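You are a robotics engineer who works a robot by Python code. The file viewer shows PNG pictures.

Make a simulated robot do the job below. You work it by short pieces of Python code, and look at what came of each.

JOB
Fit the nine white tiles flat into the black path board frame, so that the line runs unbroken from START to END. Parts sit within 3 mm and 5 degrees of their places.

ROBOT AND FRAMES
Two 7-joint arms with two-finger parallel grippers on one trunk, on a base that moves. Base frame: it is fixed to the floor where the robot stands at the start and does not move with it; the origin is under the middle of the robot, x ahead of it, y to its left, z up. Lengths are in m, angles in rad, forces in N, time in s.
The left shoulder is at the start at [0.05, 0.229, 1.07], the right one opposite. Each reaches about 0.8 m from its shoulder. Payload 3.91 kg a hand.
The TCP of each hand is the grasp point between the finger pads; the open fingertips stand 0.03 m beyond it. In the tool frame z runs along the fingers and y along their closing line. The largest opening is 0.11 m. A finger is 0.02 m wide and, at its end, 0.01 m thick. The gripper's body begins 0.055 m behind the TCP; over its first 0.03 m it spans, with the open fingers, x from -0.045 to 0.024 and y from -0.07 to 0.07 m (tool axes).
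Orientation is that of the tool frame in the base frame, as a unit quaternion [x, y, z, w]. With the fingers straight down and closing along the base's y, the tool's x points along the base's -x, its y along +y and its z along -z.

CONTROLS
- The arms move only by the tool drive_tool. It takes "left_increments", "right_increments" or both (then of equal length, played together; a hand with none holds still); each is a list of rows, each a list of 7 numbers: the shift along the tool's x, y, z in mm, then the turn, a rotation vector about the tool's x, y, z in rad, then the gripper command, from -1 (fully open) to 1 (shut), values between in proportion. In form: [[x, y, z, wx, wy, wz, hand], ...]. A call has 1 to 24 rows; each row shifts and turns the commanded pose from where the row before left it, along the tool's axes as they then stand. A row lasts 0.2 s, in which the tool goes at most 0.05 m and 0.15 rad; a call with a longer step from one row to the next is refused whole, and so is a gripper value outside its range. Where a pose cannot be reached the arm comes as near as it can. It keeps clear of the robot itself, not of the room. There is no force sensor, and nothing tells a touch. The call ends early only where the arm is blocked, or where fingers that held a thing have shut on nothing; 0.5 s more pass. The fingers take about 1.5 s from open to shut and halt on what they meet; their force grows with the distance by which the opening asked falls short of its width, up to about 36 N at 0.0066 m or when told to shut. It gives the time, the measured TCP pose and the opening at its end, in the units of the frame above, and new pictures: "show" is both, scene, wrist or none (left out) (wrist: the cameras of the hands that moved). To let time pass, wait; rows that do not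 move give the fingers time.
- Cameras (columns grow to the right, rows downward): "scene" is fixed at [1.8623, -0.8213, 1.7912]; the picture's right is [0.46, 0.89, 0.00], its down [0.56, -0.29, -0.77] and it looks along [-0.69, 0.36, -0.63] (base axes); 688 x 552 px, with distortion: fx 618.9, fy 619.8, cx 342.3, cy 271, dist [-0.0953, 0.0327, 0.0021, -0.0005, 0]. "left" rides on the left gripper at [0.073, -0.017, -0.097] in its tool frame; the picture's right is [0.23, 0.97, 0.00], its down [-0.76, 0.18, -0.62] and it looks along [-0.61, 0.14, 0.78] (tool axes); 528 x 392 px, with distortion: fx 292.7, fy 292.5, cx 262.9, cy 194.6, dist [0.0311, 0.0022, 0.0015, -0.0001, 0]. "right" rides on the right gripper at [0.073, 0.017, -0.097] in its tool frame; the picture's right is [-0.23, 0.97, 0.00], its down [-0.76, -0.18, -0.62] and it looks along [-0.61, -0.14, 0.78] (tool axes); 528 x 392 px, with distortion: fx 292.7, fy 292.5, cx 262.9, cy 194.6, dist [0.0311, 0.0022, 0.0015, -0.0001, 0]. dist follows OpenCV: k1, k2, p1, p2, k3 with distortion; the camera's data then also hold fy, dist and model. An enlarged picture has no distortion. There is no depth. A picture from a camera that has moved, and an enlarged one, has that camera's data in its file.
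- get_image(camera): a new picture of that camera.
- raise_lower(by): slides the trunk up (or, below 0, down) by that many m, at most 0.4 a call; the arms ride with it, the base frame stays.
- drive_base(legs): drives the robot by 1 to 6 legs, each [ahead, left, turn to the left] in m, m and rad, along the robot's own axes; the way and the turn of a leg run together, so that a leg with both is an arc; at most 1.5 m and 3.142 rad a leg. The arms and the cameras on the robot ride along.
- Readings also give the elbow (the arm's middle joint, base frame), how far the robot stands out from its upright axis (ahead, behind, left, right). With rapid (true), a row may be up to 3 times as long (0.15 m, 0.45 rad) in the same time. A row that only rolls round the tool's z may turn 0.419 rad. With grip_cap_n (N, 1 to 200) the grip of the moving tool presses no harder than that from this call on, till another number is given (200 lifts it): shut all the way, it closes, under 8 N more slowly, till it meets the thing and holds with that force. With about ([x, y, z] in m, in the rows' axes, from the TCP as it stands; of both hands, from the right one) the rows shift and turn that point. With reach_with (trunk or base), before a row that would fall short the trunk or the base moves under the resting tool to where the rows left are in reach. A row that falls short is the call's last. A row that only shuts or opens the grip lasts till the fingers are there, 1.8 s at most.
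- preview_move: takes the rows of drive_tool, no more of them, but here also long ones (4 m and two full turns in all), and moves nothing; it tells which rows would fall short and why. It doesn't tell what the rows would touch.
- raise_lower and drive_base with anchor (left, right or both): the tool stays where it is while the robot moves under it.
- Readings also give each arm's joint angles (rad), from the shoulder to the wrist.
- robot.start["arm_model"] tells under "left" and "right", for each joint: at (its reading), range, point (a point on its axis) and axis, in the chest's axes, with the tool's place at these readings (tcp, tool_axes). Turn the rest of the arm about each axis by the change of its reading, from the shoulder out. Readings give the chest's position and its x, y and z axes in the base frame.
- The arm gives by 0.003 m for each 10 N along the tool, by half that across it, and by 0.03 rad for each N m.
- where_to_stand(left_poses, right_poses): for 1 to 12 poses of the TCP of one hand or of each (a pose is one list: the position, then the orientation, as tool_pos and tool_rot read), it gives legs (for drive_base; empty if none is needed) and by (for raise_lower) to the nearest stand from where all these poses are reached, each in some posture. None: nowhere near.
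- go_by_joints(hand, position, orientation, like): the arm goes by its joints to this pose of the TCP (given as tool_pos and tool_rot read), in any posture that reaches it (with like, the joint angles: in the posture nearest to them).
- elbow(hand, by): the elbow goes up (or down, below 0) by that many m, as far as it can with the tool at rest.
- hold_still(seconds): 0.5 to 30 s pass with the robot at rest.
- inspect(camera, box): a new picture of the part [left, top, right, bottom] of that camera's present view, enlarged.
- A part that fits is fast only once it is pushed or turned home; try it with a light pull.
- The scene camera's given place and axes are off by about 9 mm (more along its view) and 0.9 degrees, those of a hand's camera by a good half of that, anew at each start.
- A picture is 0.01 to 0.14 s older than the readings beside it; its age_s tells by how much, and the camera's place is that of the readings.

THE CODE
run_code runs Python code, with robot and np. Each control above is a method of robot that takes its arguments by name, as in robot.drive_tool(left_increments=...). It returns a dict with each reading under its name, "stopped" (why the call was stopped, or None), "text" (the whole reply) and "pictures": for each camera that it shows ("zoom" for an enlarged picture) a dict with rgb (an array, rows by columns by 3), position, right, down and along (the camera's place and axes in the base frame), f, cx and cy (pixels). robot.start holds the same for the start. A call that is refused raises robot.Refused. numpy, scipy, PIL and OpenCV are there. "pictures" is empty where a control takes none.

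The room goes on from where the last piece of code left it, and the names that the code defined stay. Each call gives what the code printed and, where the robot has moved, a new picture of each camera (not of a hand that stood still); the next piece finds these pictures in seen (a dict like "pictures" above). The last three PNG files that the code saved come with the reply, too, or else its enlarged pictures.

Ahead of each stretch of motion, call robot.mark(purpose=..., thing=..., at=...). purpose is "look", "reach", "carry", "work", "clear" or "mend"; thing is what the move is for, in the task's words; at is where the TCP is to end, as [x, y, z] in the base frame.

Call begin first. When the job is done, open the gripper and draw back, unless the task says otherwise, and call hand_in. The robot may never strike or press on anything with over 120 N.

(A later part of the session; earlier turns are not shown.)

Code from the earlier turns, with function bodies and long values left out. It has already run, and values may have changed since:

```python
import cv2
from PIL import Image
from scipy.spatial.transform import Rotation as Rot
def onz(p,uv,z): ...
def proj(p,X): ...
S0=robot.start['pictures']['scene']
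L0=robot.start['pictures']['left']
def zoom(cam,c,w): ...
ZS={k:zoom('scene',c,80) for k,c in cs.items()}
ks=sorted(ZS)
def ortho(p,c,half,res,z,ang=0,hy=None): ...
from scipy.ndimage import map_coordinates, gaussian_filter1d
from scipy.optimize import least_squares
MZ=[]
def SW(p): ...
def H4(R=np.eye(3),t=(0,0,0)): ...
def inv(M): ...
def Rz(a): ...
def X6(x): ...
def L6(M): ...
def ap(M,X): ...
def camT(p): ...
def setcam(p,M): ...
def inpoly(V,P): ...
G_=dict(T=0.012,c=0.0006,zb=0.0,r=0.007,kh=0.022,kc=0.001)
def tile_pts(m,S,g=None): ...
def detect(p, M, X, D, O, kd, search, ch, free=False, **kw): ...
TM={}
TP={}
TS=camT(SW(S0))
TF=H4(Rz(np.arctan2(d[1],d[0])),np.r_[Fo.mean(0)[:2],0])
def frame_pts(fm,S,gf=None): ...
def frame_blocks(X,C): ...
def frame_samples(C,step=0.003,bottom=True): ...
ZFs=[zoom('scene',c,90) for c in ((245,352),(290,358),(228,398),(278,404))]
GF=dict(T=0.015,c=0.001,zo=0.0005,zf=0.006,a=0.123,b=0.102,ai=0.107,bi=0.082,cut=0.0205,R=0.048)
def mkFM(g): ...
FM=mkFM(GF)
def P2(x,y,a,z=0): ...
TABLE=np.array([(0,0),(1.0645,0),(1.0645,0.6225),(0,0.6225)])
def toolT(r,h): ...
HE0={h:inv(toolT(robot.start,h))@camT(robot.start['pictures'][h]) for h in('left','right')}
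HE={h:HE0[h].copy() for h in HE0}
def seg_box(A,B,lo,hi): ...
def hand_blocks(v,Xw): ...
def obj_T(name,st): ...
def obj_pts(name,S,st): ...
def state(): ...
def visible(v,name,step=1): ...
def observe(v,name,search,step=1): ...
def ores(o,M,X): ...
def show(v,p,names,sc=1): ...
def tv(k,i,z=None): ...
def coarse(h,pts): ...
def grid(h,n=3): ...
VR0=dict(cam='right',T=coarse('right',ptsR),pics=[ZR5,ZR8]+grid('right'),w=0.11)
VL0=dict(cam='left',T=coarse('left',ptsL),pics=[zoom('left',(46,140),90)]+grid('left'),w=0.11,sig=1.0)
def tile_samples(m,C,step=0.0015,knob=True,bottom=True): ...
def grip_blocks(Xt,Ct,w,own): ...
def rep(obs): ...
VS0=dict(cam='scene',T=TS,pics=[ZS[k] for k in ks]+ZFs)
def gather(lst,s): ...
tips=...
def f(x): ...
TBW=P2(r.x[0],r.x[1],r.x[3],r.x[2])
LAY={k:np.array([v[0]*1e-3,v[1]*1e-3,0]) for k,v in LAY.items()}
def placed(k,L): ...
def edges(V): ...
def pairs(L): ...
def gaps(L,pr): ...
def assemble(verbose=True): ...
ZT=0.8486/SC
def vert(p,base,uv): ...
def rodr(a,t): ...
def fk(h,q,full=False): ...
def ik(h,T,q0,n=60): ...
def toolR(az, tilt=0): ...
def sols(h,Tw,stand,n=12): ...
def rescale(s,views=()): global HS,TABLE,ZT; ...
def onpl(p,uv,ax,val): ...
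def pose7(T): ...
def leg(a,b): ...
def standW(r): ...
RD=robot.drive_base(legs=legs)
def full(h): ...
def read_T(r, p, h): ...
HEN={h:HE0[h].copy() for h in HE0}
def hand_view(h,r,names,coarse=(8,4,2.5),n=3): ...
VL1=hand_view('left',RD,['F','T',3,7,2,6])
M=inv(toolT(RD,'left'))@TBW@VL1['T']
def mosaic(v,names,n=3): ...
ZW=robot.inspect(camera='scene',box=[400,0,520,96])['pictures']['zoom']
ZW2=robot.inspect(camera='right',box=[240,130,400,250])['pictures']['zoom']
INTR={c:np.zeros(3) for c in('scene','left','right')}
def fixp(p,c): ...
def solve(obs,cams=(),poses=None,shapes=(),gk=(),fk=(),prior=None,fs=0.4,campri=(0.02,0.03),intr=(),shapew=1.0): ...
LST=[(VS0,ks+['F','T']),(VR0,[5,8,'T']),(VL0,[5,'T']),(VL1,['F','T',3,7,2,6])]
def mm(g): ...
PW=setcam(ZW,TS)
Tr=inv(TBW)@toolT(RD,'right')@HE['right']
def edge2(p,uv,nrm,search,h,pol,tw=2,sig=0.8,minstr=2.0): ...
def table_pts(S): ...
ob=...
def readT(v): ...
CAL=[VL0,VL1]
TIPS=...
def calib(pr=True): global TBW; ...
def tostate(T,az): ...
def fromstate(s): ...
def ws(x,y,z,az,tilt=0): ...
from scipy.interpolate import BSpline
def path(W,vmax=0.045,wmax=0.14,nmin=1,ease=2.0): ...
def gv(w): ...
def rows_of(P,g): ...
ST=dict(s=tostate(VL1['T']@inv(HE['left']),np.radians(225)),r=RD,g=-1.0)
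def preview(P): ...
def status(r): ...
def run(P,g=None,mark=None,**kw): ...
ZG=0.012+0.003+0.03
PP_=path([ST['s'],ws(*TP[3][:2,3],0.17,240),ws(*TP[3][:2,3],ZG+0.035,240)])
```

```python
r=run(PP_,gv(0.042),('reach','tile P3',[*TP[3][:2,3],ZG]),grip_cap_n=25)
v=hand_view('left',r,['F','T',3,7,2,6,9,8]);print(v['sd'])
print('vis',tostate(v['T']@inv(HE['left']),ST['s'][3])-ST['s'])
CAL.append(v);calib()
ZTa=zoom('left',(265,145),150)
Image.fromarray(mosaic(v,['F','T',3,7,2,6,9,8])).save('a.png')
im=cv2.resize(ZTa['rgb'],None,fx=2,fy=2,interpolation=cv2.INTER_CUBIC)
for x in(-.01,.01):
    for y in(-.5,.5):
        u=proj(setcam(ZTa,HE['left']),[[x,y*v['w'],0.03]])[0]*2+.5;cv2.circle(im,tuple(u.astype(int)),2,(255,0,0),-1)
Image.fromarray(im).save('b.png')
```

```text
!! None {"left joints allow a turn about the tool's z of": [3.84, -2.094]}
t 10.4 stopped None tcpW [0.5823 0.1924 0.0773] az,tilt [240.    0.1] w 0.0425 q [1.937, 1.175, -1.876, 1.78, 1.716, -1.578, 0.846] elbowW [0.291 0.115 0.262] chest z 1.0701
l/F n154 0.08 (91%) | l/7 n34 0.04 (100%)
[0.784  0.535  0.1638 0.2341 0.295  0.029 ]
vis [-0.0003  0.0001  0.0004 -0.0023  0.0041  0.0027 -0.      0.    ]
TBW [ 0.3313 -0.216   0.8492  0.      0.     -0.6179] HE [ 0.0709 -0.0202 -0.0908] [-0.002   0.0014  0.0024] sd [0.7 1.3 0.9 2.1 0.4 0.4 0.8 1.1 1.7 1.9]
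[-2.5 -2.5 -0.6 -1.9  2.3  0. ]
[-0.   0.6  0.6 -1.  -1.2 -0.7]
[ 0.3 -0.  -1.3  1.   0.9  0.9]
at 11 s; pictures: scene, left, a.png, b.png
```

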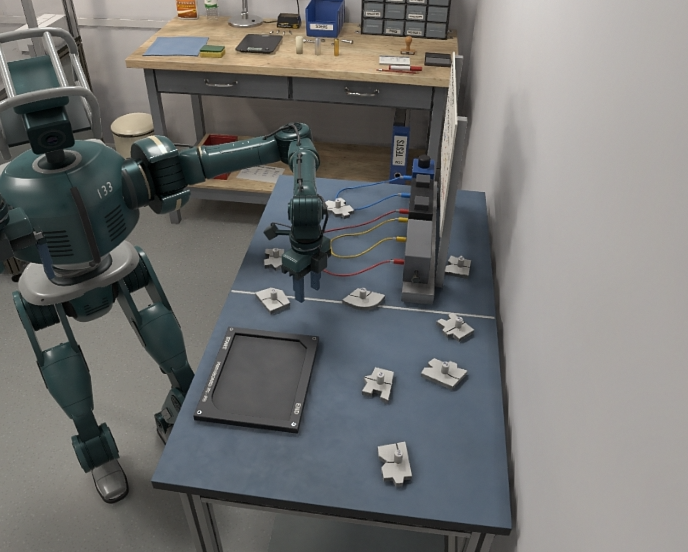

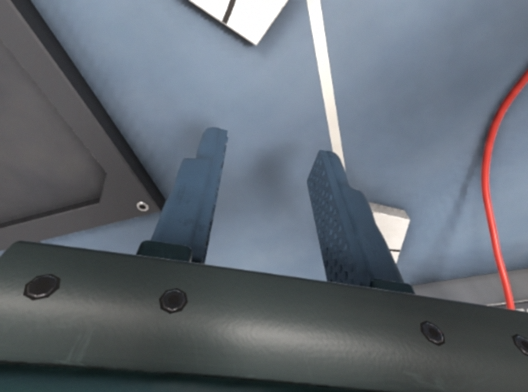

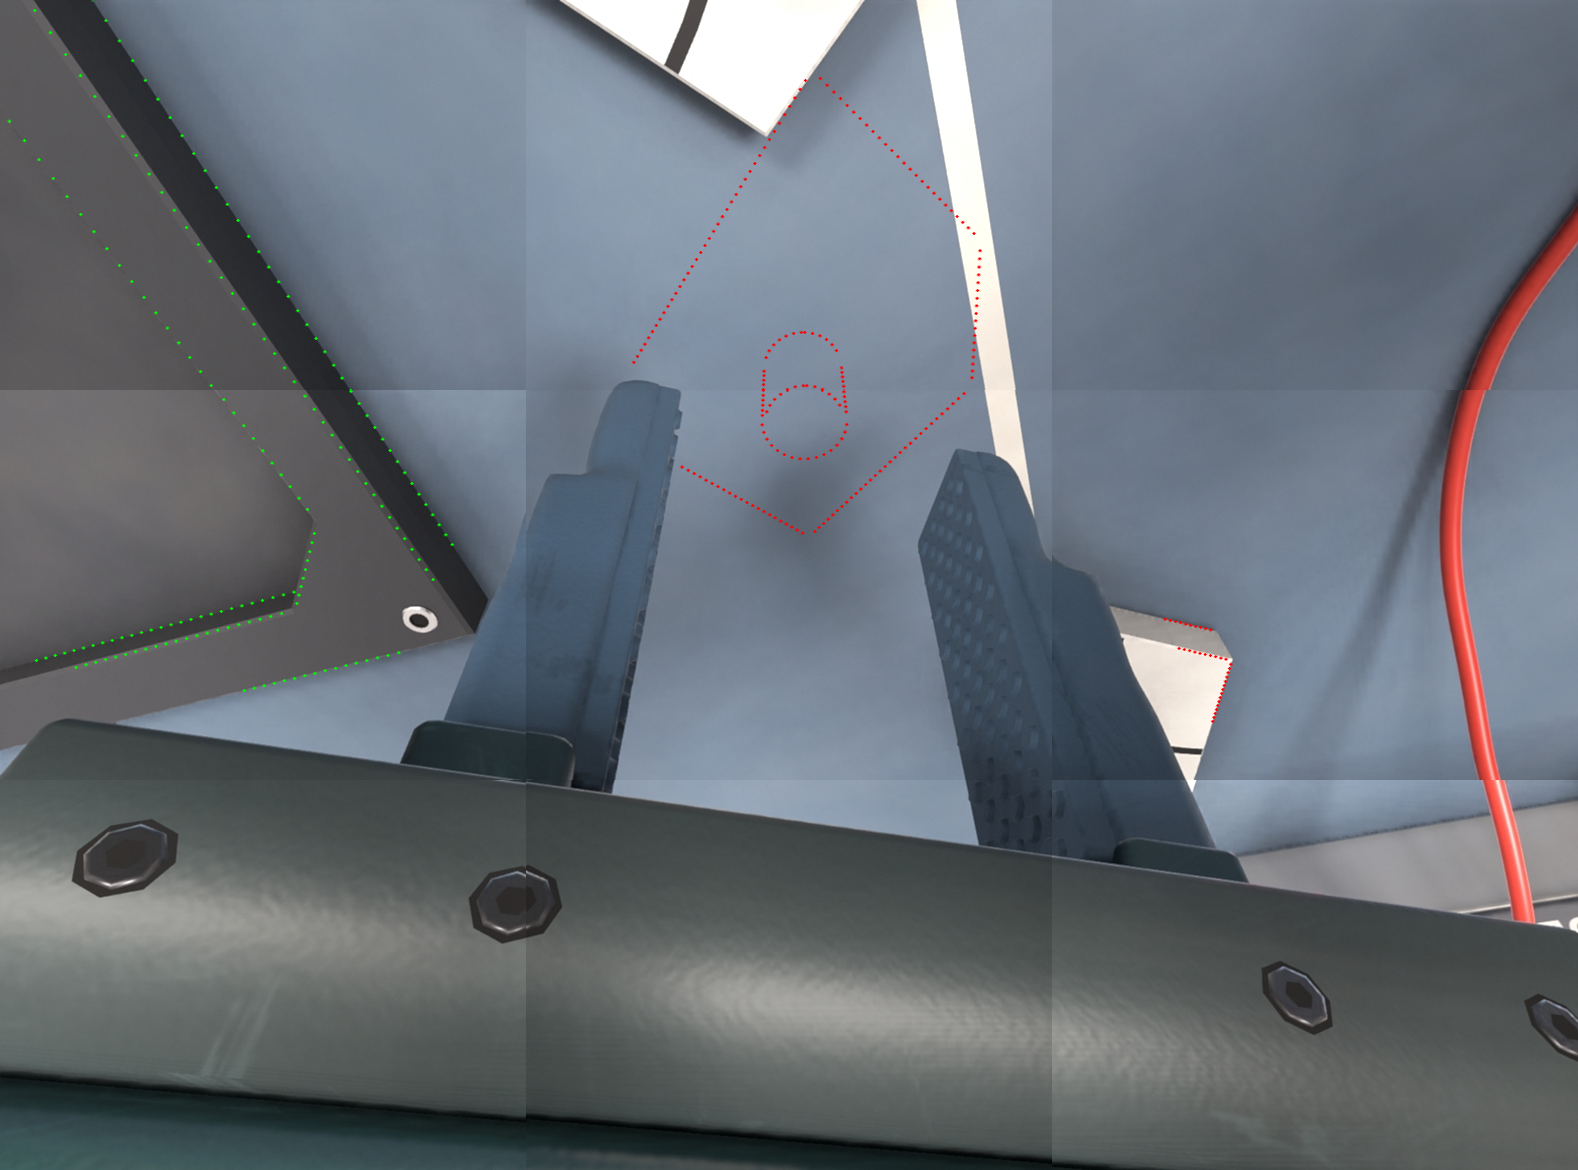

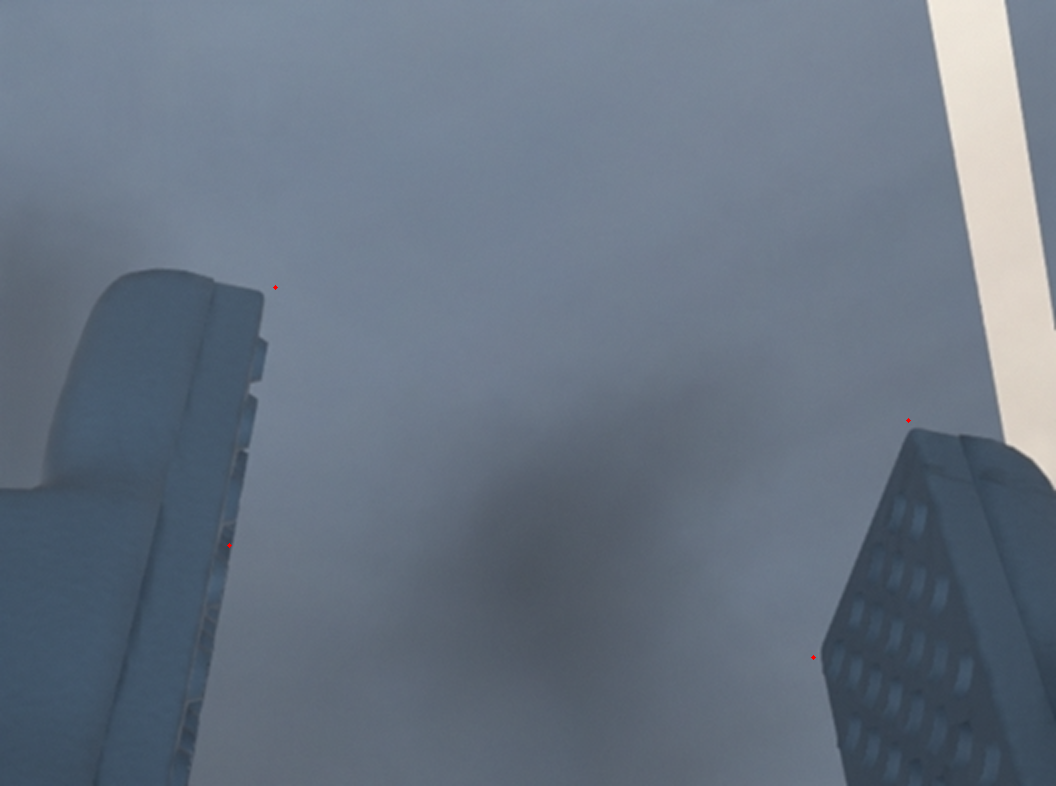

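```python
TIPS=[(L0,(151,113),(0.0097,-0.0556)),(L0,(151,152),(-0.0097,-0.0556)),(L0,(386,163),(0.0097,0.0556)),(L0,(367,194),(-0.0097,0.0556)),
(ZTa,(263/2-.25,290/2-.25),(0.0097,-0.0218)),(ZTa,(912/2-.25,429/2-.25),(0.0097,0.0218)),(ZTa,(821/2-.25,655/2-.25),(-0.0097,0.0218))]
calib()
def szoom(X,w=80):
    c=proj(setcam(S0,TS),[X])[0];return zoom('scene',c,w)
def hands_now():
    r=ST['r'];return [(inv(TBW)@toolT(r,h),r[h+'_grip_width']) for h in('left','right')]
def scene_view(names):
    ps=[szoom(TP[k][:3,3]+[0,0,0.012]) for k in names if k in TM]
    if 'F' in names: ps+=[szoom(ap(TF,[x,y,0.01]),90) for x in(-.07,.07) for y in(-.055,.055)]
    return dict(cam='scene',T=TS,pics=ps,hands=hands_now())
def relocate(k,xy,half=0.075):
    p=szoom([*xy,0.012],110);res=0.001;im=ortho(setcam(p,TS),xy,half,res,0.012).astype(np.float32).min(2)
    wh=(im>0.8*np.percentile(im,97)).astype(np.float32);best=(-1e9,)
    for a in np.radians(np.arange(0,360,2)):
        V=TM[k]['V']@Rz(a)[:2,:2].T;t=np.zeros((120,120),np.uint8);cv2.fillPoly(t,[((V*[1,-1]/res+60)*8).astype(np.int32)],1,8,3)
        t=2.0*t-cv2.dilate(t,np.ones((7,7),np.uint8));s=cv2.filter2D(wh,-1,t.astype(np.float32),borderType=cv2.BORDER_CONSTANT);j,i=np.unravel_index(s.argmax(),s.shape)
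        if s.max()>best[0]: best=(s.max(),xy[0]+(i-wh.shape[1]/2)*res,xy[1]-(j-wh.shape[0]/2)*res,a)
    TP[k]=P2(*best[1:])
def pstr(T): return '%s yaw %.2f tilt %s'%((T[:3,3]*1e3).round(2),np.degrees(np.arctan2(T[1,0],T[0,0])),np.degrees(T[:2,2]).round(2))
def check(names,dof=3):
    vs=scene_view(names);old={k:obj_T(k,state()).copy() for k in names}
    for s in (8,4,3): ob=gather([(vs,names)],s);solve(ob,[],{k:dof for k in names})
    rep(ob)
    for k in names: print(k,pstr(obj_T(k,state())),'moved',(L6(inv(old[k])@obj_T(k,state()))*1e3).round(1)[[0,1,5]])
    return vs
relocate(3,onz(setcam(S0,TS),[(273,299)],0.012)[0][:2])
vs=check(ks+['F'])
Image.fromarray(np.hstack([show(vs,vs['pics'][2],[3])[:540],show(vs,vs['pics'][7],[8])[:540]])).save('a.png')
```

```text
TBW [ 0.331  -0.2161  0.85    0.      0.     -0.6184] HE [ 0.0715 -0.0204 -0.0917] [-0.0019  0.0011  0.0027] sd [0.7 1.3 0.9 2.1 0.4 0.3 0.8 1.1 1.7 1.9]
[-2.9 -2.5 -0.5 -1.9  2.3  0. ]
[-0.   0.5  0.7 -1.  -1.2 -0.7]
[ 0.2  0.  -1.2  1.   0.9  0.9]
s/1 n264 0.09 (96%) | s/2 n292 0.07 (95%) | s/3 n302 0.06 (97%) | s/4 n303 0.07 (95%) | s/5 n27 0.04 (100%) | s/6 n325 0.06 (96%) | s/7 n289 0.08 (97%) | s/8 n15 0.14 (100%) | s/9 n299 0.08 (99%) | s/F n705 0.11 (98%)
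1 [380.96 537.09   0.  ] yaw 173.03 tilt [0. 0.] moved [-0.   0.1 -0.6]
2 [781.02 374.05   0.  ] yaw -10.94 tilt [0. 0.] moved [-0.  -0.  -0.2]
3 [569.09 112.03   0.  ] yaw 35.30 tilt [0. 0.] moved [ -0.7   0.2 -12.3]
4 [957.18 421.21   0.  ] yaw 13.19 tilt [0. 0.] moved [0. 0. 0.]
5 [169.79 202.94   0.  ] yaw -145.73 tilt [0. 0.] moved [-0.2  0.2  6.3]
6 [735.37 501.08   0.  ] yaw 66.98 tilt [0. 0.] moved [-0.   0.  -0.2]
7 [533.8  312.14   0.  ] yaw 68.98 tilt [0. 0.] moved [ 0.  -0.   0.3]
8 [415.66  83.28   0.  ] yaw -173.72 tilt [0. 0.] moved [-0.   0.1  4. ]
9 [598.23 529.35   0.  ] yaw 43.14 tilt [0. 0.] moved [-0.1 -0.1  0.1]
F [796.77 134.42   0.  ] yaw 0.02 tilt [0. 0.] moved [0.  0.1 0.4]
at 11 s; pictures: a.png
```

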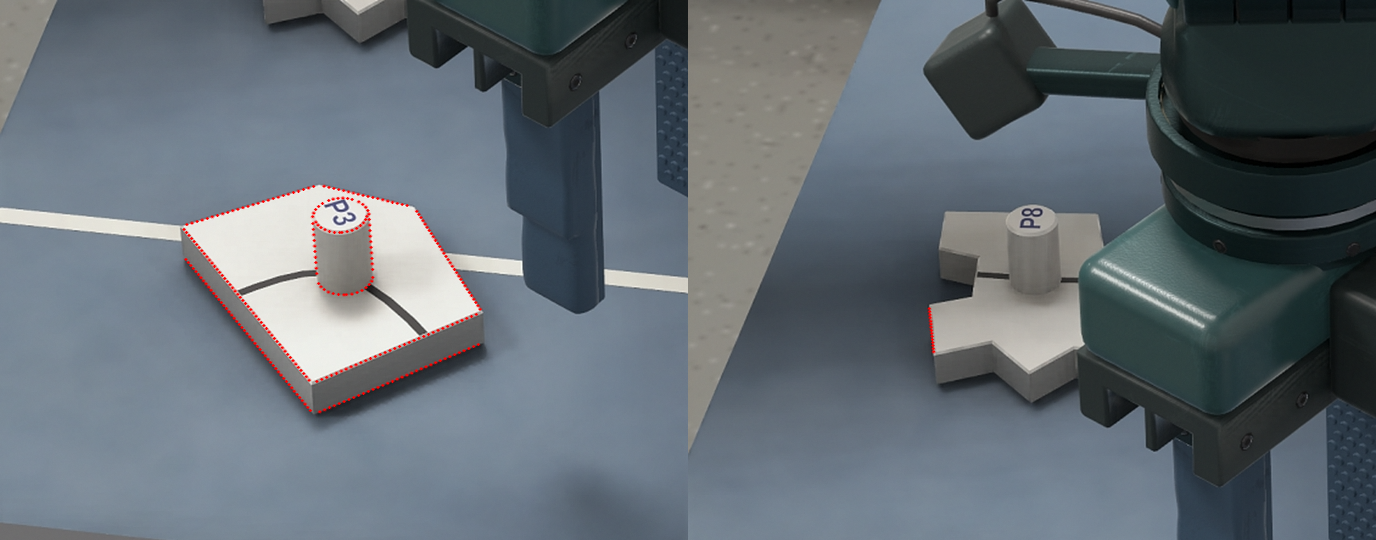

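```python
def grip_blocks(Xt,Ct,w,own):
    b=np.zeros(len(Xt),bool)
    for s in(-1,1):
        for z0,z1,th,xw in((0.0,0.031,0.012,0.0115),(-0.06,0.007,0.0175,0.012)):
            y=sorted((s*(w/2-0.001),s*(w/2+th)));b|=seg_box(Xt,Ct,(-xw,y[0],z0),(xw,y[1],z1))
    if not own:
        for lo,hi in(((-.027,-.062,-.11),(.027,.062,-.052)),((-.048,-.024,-.1),(0,.024,-.056)),((-.042,-.042,-.23),(.042,.042,-.1)),((0,-.045,-.135),(.105,.005,-.083))): b|=seg_box(Xt,Ct,lo,hi)
    return b
RD["left joints allow a turn about the tool's z of"]=0
def visT(v): return v['T']@inv(HE['left'])
def hover_look(k,cal=True):
    vs=scene_view([k]);v=hand_view('left',ST['r'],['F','T']+ks)
    old=TP[k].copy()
    for s in(5,3): ob=gather([(vs,[k]),(v,['F','T']+ks)],s);o=solve(ob,[v],{k:3})
    rep([x for x in ob if x['name']==k]);print('tile moved',(L6(inv(old)@TP[k])*1e3).round(1),'sd',o['c',id(v)][1].round(2))
    if cal: CAL.append(v);calib(False)
    s=tostate(visT(v),ST['s'][3]);print('seen - commanded',((s-ST['s'])*1e3).round(1)[:6],'HE',HE['left'][:3,3],'TBW',L6(TBW)[[0,1,2,5]])
    ST['s']=s;ST['v']=v;return v
xy=TP[3][:2,3]
r=run(path([ST['s'],ws(*xy,ZG+0.045,240),ws(*xy,ZG+0.03,240)],nmin=4),None,('reach','tile P3',[*xy,ZG]))
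v=hover_look(3)
```

```text
t 11.9 stopped None tcpW [0.5684 0.1124 0.0749] az,tilt [240.    0.1] w 0.0425 q [1.946, 1.262, -1.843, 2.103, 1.712, -1.588, 1.091] elbowW [0.264 0.106 0.256] chest z 1.0701
l/F n92 0.08 (90%) | l/3 n189 0.20 (91%) | l/8 n41 0.14 (100%)
s/3 n275 0.07 (98%) | l/3 n189 0.21 (91%)
tile moved [-0.   0.   0.   0.   0.   0.3] sd [0.13 0.14 0.05 0.09 0.07 0.03]
seen - commanded [ 0.4  0.2  0.   0.3  0.7 -0.9] HE [ 0.0715 -0.0205 -0.0917] TBW [ 0.3308 -0.216   0.8499 -0.6184]
at 12 s; pictures: scene, left, 132_zoom.png, 133_zoom.png, 134_zoom.png
```

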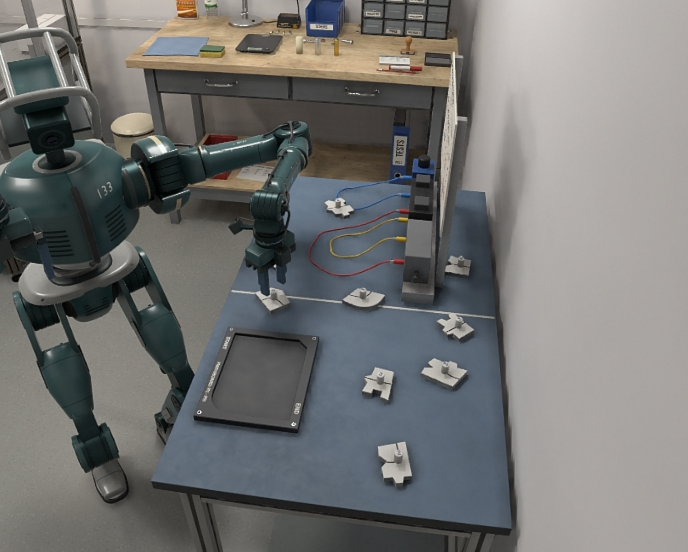

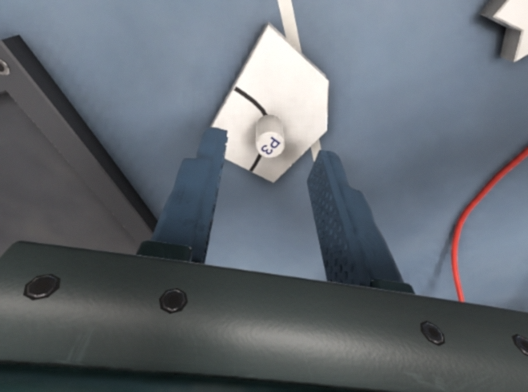

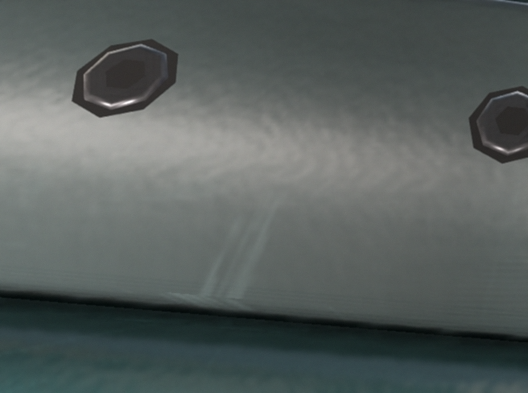

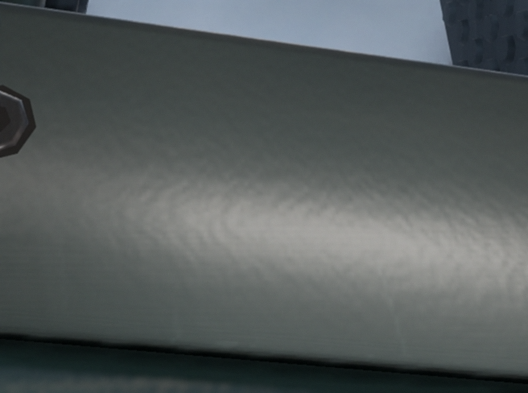

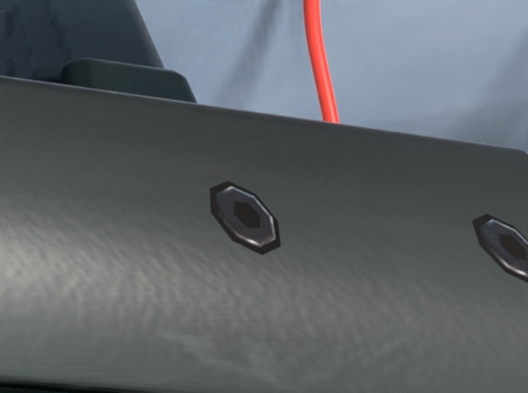

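```python
def grid(h,n=3):
    return [robot.inspect(camera=h,box=[x,y,x+176,y+131])['pictures']['zoom'] for y in(0,130) for x in(0,176,352)]
def with_hold(P,n=1): return np.vstack([P]+[P[-1:]]*n)
def grasp(k):
    s=ws(*TP[k][:2,3],ZG,np.degrees(ST['s'][3]));P=with_hold(path([ST['s'],s],vmax=0.016))
    r=run(P,[ST['g']]*(len(P)-2)+[1.0],('reach','tile P%d'%k));ST['k']=k;ST['inh']=inv(fromstate(s))@TP[k]
def held_look(k,cal=True,others=None,pic=True):
    r=ST['r'];Tt=fromstate(ST['s']);TP[k]=Tt@ST['inh'];f0=full('left')
    v=dict(cam='left',T=Tt@HE['left'],pics=[f0],w=r['left_grip_width'],sig=1.0,r=r,f0=f0)
    stat=['F','T']+[j for j in ks if j!=k]
    for s in(7,3):
        ob=gather([(v,stat)],s)
        if ob: solve(ob,[v],fs=0.5,campri=(0.002,0.004))
        TP[k]=visT(v)@ST['inh']
    for s in(7,3): solve(gather([(v,[k])],s),[],{k:6},fs=0.5,prior=lambda st:L6(inv(visT(v)@ST['inh'])@st['TP'][k])/np.repeat([0.002,0.02],3))
    v['pics']=grid('left');vs=scene_view([k]);vs['hands'][0]=(visT(v),v['w'])
    for s in(6,4,3): ob=gather([(v,stat+[k]),(vs,[k])],s);o=solve(ob,[v],{k:6},campri=(0.002,0.004))
    rep(ob);inh=inv(visT(v))@TP[k]
    print('tile',pstr(TP[k]),'sd',o['p',k][1].round(2),'\nslip in hand',(L6(inv(ST['inh'])@inh)*1e3).round(1),'knob in tool',(ap(inh,[0,0,0.024])*1e3).round(2))
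    if cal: CAL.append(v);calib(False)
    s=tostate(visT(v),ST['s'][3]);print('seen - commanded',((s-ST['s'])*1e3).round(2)[:6])
    ST.update(s=s,v=v,vs=vs,inh=inv(visT(v))@TP[k])
    if pic:
        a=mosaic(v,stat+[k]);b=show(vs,vs['pics'][0],ks+['F']);b=cv2.resize(b,None,fx=780/b.shape[0],fy=780/b.shape[0])[:780,100:-100]
        Image.fromarray(np.hstack([a[:,250:-250],b])).save('a.png')
    return v
grasp(3);v=held_look(3,cal=False)
```

```text
t 14.6 stopped None tcpW [0.5691 0.1121 0.0428] az,tilt [240.    0.1] w 0.014 q [1.892, 1.265, -1.895, 2.112, 1.646, -1.508, 1.093] elbowW [0.27  0.104 0.252] chest z 1.0722
l/F n62 0.05 (100%) | l/8 n3 0.14 (100%) | l/3 n153 0.10 (94%) | s/3 n218 0.08 (98%)
tile [569.08 112.13   0.08] yaw 35.32 tilt [ 0.07 -0.06] sd [0.1  0.05 0.1  0.18 0.14 0.1 ] 
slip in hand [-0.1 -0.2  0.7  0.9 -2.6 -0.2] knob in tool [ 0.24 -0.11 20.32]
seen - commanded [ 0.11  0.36 -0.59  0.22  2.44 -1.91]
at 15 s; pictures: scene, left, a.png
```

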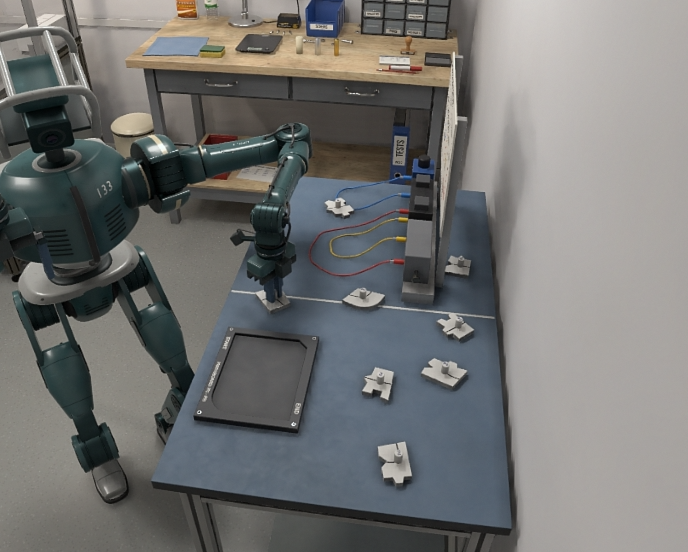

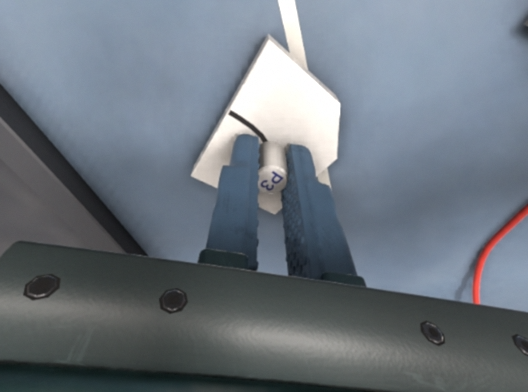

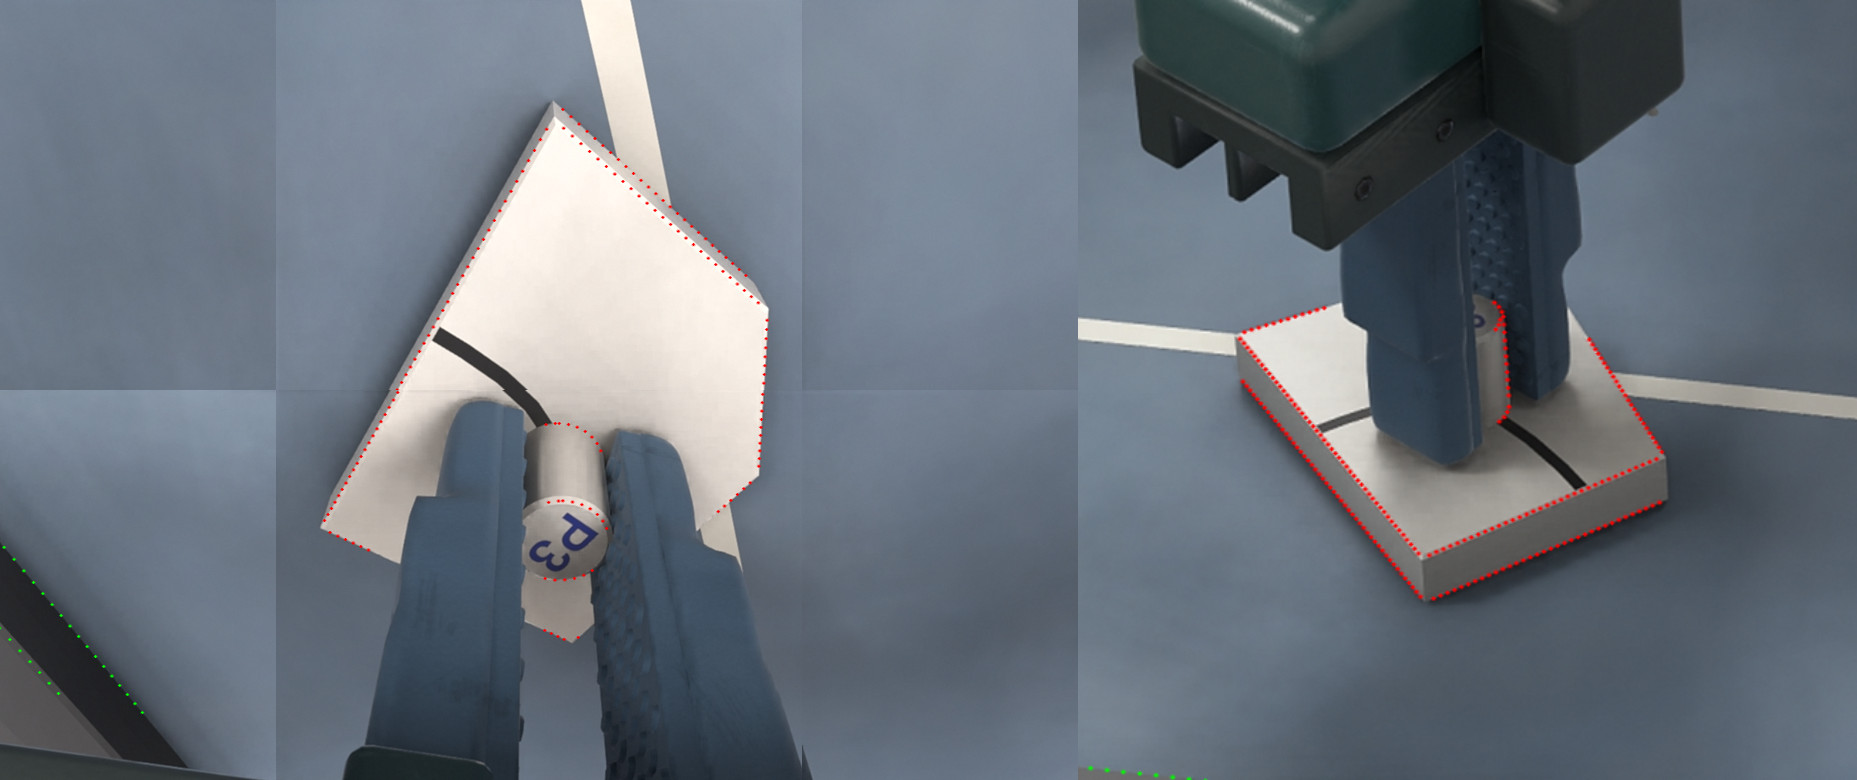

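```python
def pdist(V,P):
    A,B,L,d,n=edges(V);t=np.clip(((P[:,None]-A)*d).sum(-1),0,L);D=np.linalg.norm(A+t[...,None]*d-P[:,None],axis=-1).min(1);return np.where(inpoly(V,P),-D,D)
def outline(k,T,step=0.002):
    A,B,L,d,n=edges(TM[k]['V']);P=np.vstack([A[i]+np.linspace(0,1,int(L[i]/step)+2)[:-1,None]*(B[i]-A[i]) for i in range(len(A))]);return ap(T,np.c_[P,np.zeros(len(P))])
def carry_clear(k,P):
    m=(9,None)
    for s in P[1:-1]:
        X=outline(k,fromstate(s)@ST['inh'],0.004);z=X[:,2].min()
        for j in ks:
            if j!=k:
                d=pdist(X[:,:2],TP[j][None,:2,3])[0]-0.0075;c=max(d,z-TP[j][2,3]-0.034)
                if c<m[0]: m=(round(c,4),j)
    return m
def goal(k,z): return TF@P2(*LAY[k],z)
def carry_path(k,daz,zt=0.075,via=(),zh=0.022):
    s0=ST['s'];s1=tostate(goal(k,zh)@inv(ST['inh']),s0[3]+np.radians(daz));a=s0.copy();a[2]+=zt;b=s1.copy();b[2]+=zt-zh
    P=path([s0,a,*via,b,s1],vmax=0.04,ease=2.5);print('rows',len(P)-1,'az',np.degrees(s1[3]).round(1),'knob clearance',carry_clear(k,P),preview(P));return P
def err(k):
    E=inv(goal(k,0))@TP[k];print('P%d vs its place:'%k,pstr(E));return E
P=carry_path(3,-34);run(P,1.0,('carry','tile P3',(goal(3,0.006)@inv(ST['inh']))[:3,3]));v=held_look(3);err(3)
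```

```text
rows 9 az 205.6 knob clearance (np.float64(0.1108), 8) every row is in reach
t 16.9 stopped None tcpW [0.731  0.1855 0.0671] az,tilt [205.4   0. ] w 0.014 q [1.806, 0.71, -1.829, 1.398, 1.763, -1.503, 0.319] elbowW [0.434 0.128 0.273] chest z 1.0702
l/F n39 0.12 (97%) | l/3 n131 0.09 (87%) | s/3 n195 0.15 (98%)
tile [729.91 185.46  23.3 ] yaw 0.82 tilt [ 0.   -0.02] sd [0.05 0.04 0.07 0.24 0.18 0.12] 
slip in hand [-0.2 -1.2  0.7  4.7  5.9  0.6] knob in tool [ 0.83 -1.27 19.61]
seen - commanded [-1.09  1.06  0.41 -0.63 -3.46  5.34]
P3 vs its place: [-1.15 -0.33 23.3 ] yaw -0.06 tilt [ 0.   -0.02]
at 17 s; pictures: scene, left, a.png
```

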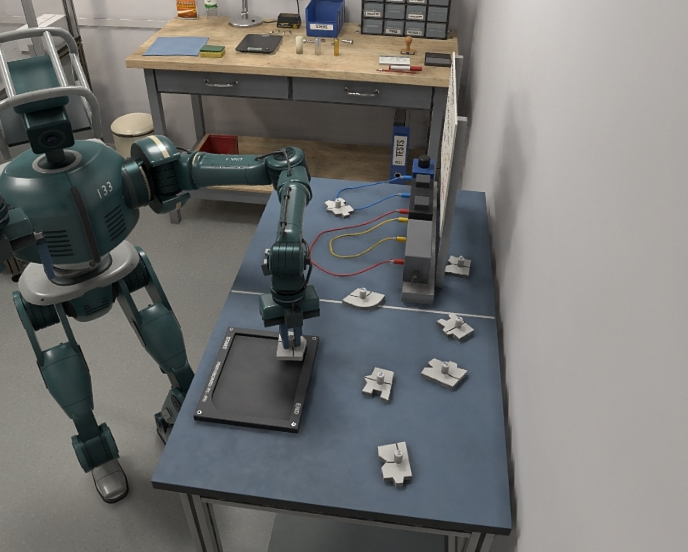

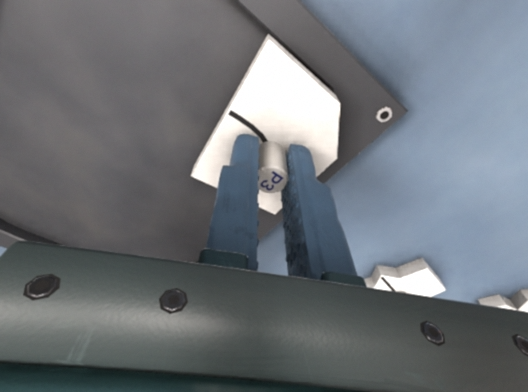

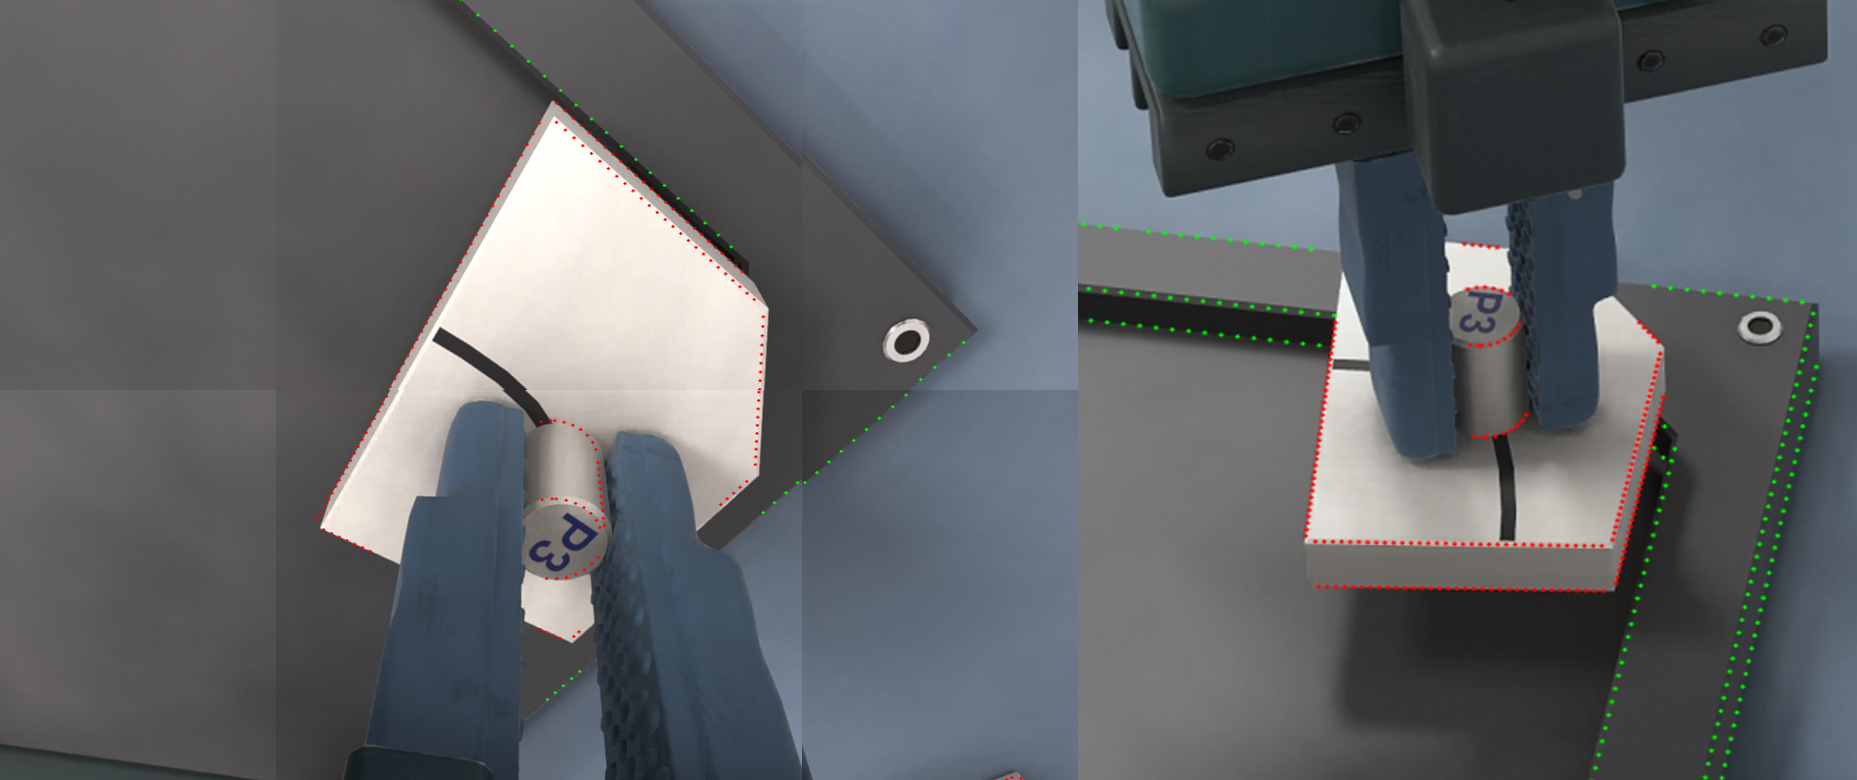

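```python
bad=CAL.pop();calib(False)
GF.update(sx=0.1135,sy=0.0917,sr=0.002,sz=0.015)
_fp=frame_pts;_fs=frame_samples
def frame_pts(fm,S,gf=None):
    gf=gf or GF;X,D,O=_fp(fm,S,gf);a=S[:,3]==2
    if a.any():
        c=np.array([(-1,1),(-1,-1),(1,-1),(1,1)])[S[a,1].astype(int)]*[gf['sx'],gf['sy']];th=S[a,2];n=np.c_[np.cos(th),np.sin(th)]
        X[a]=np.c_[c+gf['sr']*n,np.full(len(n),gf['sz'])];O[a,:2]=n;D[a,:2]=np.c_[-n[:,1],n[:,0]]
    return X,D,O
def frame_samples(C,step=0.003,bottom=True):
    S=[];step=step*0.7
    for j,key in enumerate('oi'):
        A,B,L,d,n=edges(FM[key])
        for e in range(len(A)):
            for s in np.linspace(0.003,L[e]-0.003,max(3,int(L[e]/step))):
                v=C-np.r_[A[e]+s*d[e],GF['T']];ang=np.degrees(np.arctan2(v[:2]@n[e],v[2]))
                if ang>4:
                    S.append((0,e,s/L[e],j))
                    if ang>12: S.append((3,e,s/L[e],j))
                elif ang<-45: S.append((1,e,s/L[e],j))
                elif ang<0.5: S.append((2 if j==0 else 1,e,s/L[e],j))
    S=np.array(S);S=S[~frame_blocks(frame_pts(FM,S)[0],C)]
    return np.vstack([S,[(9,i,t,2) for i in range(4) for t in np.arange(16)*np.pi/8]])
def frame_detect(p,M,S,search,**kw):
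    X,D,O=frame_pts(FM,S);k=S[:,0];pol=np.where(k==0,-1,np.where((S[:,3]==1)&(k==1),-1,1))
    uv=np.zeros((len(S),2));nr=uv.copy();ok=np.zeros(len(S),bool)
    for a,kk in((k!=9,kw),(k==9,dict(kw,tw=0,minstr=10))):
        if a.any(): uv[a],nr[a],ok[a]=detect(p,M,X[a],D[a],O[a],pol[a],search,(k[a]==0)*GF['c'],**kk)
    return uv,nr,ok
for s in(6,4,3):
    ob=gather([(VS0,['F']),(VL1,['F']),(CAL[2],['F'])],s);solve(ob,[],{},[],(),('sx','sy','sr','sz'))
rep(ob);print(mm(GF),[np.abs(o['r'][o['S'][:,0]==9]).mean().round(2) for o in ob])
def score(ob): return sum((np.abs(o['r'])<0.6).sum() for o in ob)
def fit_inhand(v,k):
    best=None;rg=np.random.default_rng(0)
    for i in range(5):
        TP[k]=visT(v)@ST['inh']@(np.eye(4) if i==0 else X6(rg.normal(size=6)*np.repeat([0.0007,0.006],3)))
        for s in((4,3) if i==0 else (14,7,4,3)):
            ob=gather([(v,[k])],s);solve(ob,[],{k:6},fs=max(0.4,s/8),prior=lambda st:L6(inv(visT(v)@ST['inh'])@st['TP'][k])/np.repeat([0.002,0.02],3))
        sc=score(ob)/len(visible(v,k)[0])
        if best is None or sc>best[0]: best=(sc,inv(v['T'])@TP[k])
        if sc>0.85: break
    return best
def held_look(k,cal=True,pic=True):
    r=ST['r'];Tt=fromstate(ST['s']);TP[k]=Tt@ST['inh'];f0=full('left')
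    v=dict(cam='left',T=Tt@HE['left'],pics=grid('left'),w=r['left_grip_width'],sig=1.0,r=r,f0=f0);vs=scene_view([k])
    stat=['F','T']+[j for j in ks if j!=k];sc,CT=fit_inhand(v,k);best=None;rg=np.random.default_rng(0)
    def pri(st):
        C=st['C'][id(v)];return np.r_[L6(inv(C@CT)@st['TP'][k])/np.repeat([2e-5,2e-4],3),L6(inv(Tt)@C@inv(HE['left']))/np.repeat([0.003,0.006],3)]
    for i in range(3):
        v['T']=Tt@(X6(rg.normal(size=6)*np.repeat([0.0008,0.002],3)) if i else np.eye(4))@HE['left'];TP[k]=v['T']@CT
        for s in(12,7,4,3):
            vs['hands'][0]=(visT(v),v['w']);ob=gather([(v,stat),(vs,[k])],s);solve(ob,[v],{k:6},fs=max(0.4,s/8),prior=pri)
        if best is None or score(ob)>best[0]: best=(score(ob),v['T'].copy())
    v['T']=best[1];TP[k]=v['T']@CT;vs['hands'][0]=(visT(v),v['w'])
    ob=gather([(v,stat+[k]),(vs,[k])],3);o=solve(ob,[v],{k:6},campri=(0.002,0.004))
    rep(ob);inh=inv(visT(v))@TP[k]
    print('fit',round(sc,2),'tile',pstr(TP[k]),'sd',o['p',k][1].round(2),'\nslip in hand',(L6(inv(ST['inh'])@inh)*1e3).round(1),'knob in tool',(ap(inh,[0,0,0.024])*1e3).round(2))
    if cal: CAL.append(v);calib(False)
    s=tostate(visT(v),ST['s'][3]);print('seen - commanded',((s-ST['s'])*1e3).round(2)[:6])
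    ST.update(s=s,v=v,vs=vs,inh=inv(visT(v))@TP[k])
    if pic:
        a=mosaic(v,stat+[k]);b=show(vs,vs['pics'][0],ks+['F']);b=cv2.resize(b,(int(b.shape[1]*780/b.shape[0]),780))[:,100:-100]
        Image.fromarray(np.hstack([a[:,250:-250],b])).save('a.png')
    return v
v=held_look(3);err(3)
```

```text
s/F n977 0.20 (99%) | l/F n786 0.20 (98%) | l/F n177 0.14 (88%)
{'T': 14.03, 'c': 0.99, 'zo': 0.12, 'zf': 6.08, 'a': 121.57, 'b': 99.73, 'ai': 104.85, 'bi': 79.9, 'cut': 20.04, 'R': 45.06, 'sx': 112.58, 'sy': 90.69, 'sr': 2.19, 'sz': 15.13} [np.float64(0.19), np.float64(0.24), np.float64(0.12)]
l/F n78 0.54 (74%) | l/3 n113 0.09 (91%) | s/3 n190 0.18 (98%)
fit 0.73 tile [729.15 185.24  22.46] yaw 0.80 tilt [-0.11  0.03] sd [0.06 0.04 0.1  0.24 0.25 0.1 ] 
slip in hand [ -0.8  -0.3   0.6  -7.6 -25.1  -1.6] knob in tool [ 2.32 -0.73 18.89]
seen - commanded [  1.04  -0.23  -1.38   1.11  17.15 -14.62]
P3 vs its place: [-1.92 -0.54 22.46] yaw -0.08 tilt [-0.11  0.03]
at 17 s; pictures: a.png
```

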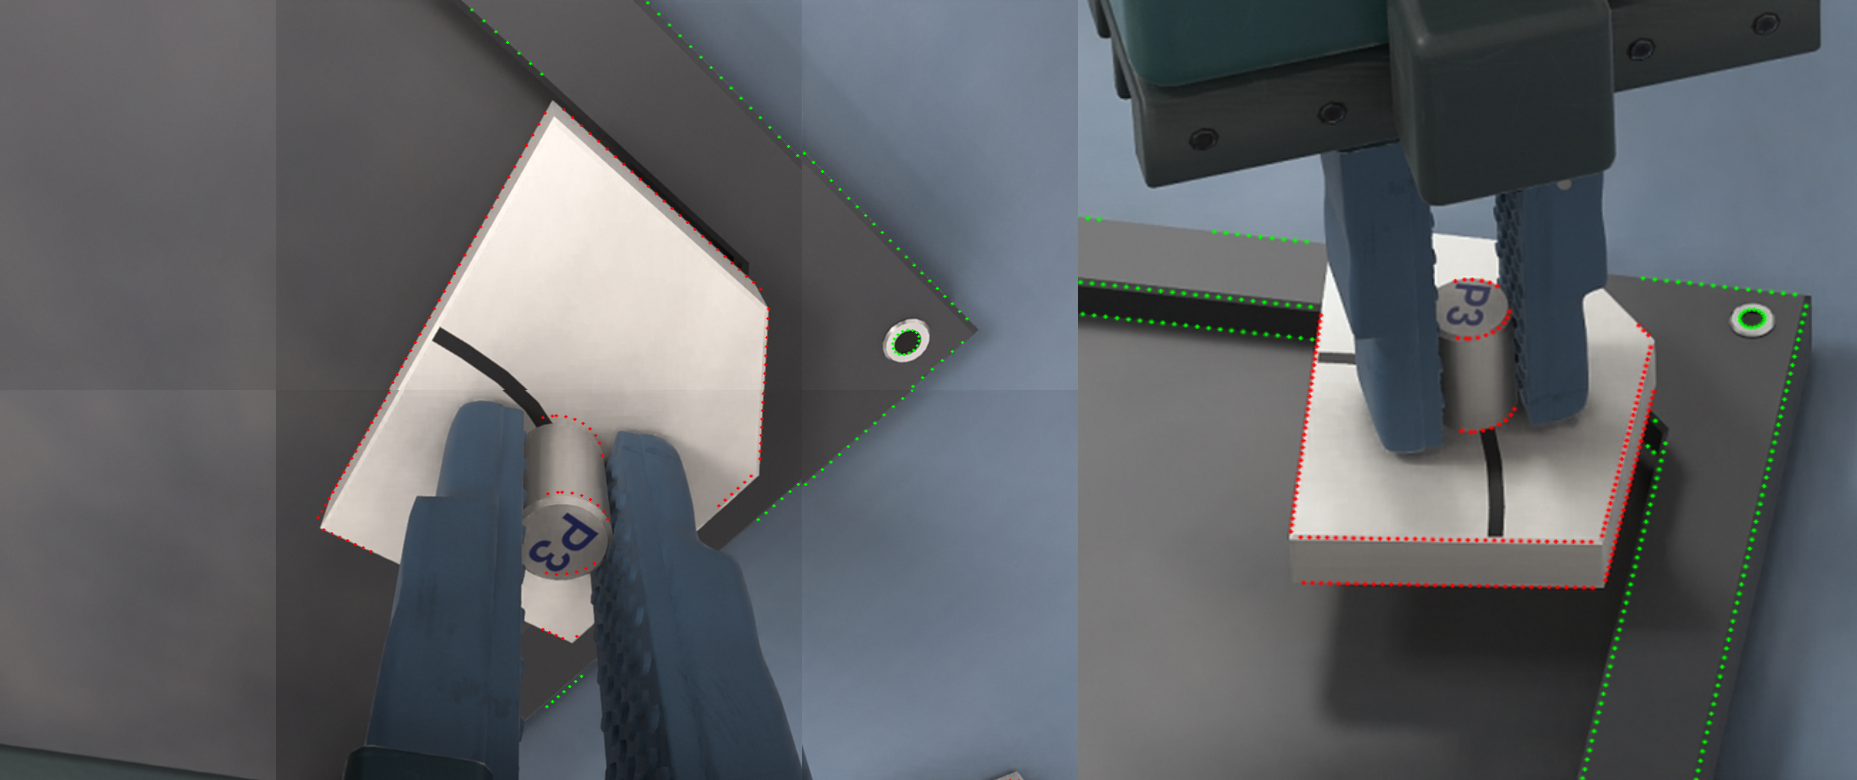

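```python
bad=CAL.pop();calib(False)
ST['s']=P[-1].copy();ST['inh']=inv(fromstate(P[-1]))@goal(3,0.022)
def fit_inhand(v,k):
    best=None;rg=np.random.default_rng(0)
    for i in range(10):
        TP[k]=visT(v)@ST['inh']@(np.eye(4) if i==0 else X6(rg.normal(size=6)*np.repeat([0.0006,0.005],3)))
        for s in((4,3) if i==0 else (7,5,4,3)):
            ob=gather([(v,[k])],s);solve(ob,[],{k:6},fs=max(0.4,s/8),prior=lambda st:L6(inv(visT(v)@ST['inh'])@st['TP'][k])/np.repeat([0.001,0.004],3))
        sc=score(ob)/len(visible(v,k)[0])
        if best is None or sc>best[0]: best=(sc,inv(v['T'])@TP[k])
        if sc>0.85: break
    return best
SAVE=dict(ST);v=held_look(3);err(3)
```

```text
l/F n107 0.16 (82%) | l/2 n4 0.08 (100%) | l/3 n154 0.14 (96%) | s/3 n195 0.13 (98%)
fit 0.9 tile [730.03 185.46  23.39] yaw 0.78 tilt [ 0.12 -0.14] sd [0.04 0.03 0.06 0.19 0.16 0.09] 
slip in hand [-0.  -0.   0.1 -1.1  1.2  0.2] knob in tool [ 0.25 -0.11 20.24]
seen - commanded [-0.97 -0.43  1.27 -2.06 -1.36 -2.8 ]
P3 vs its place: [-1.03 -0.33 23.39] yaw -0.10 tilt [ 0.12 -0.14]
at 17 s; pictures: a.png
```

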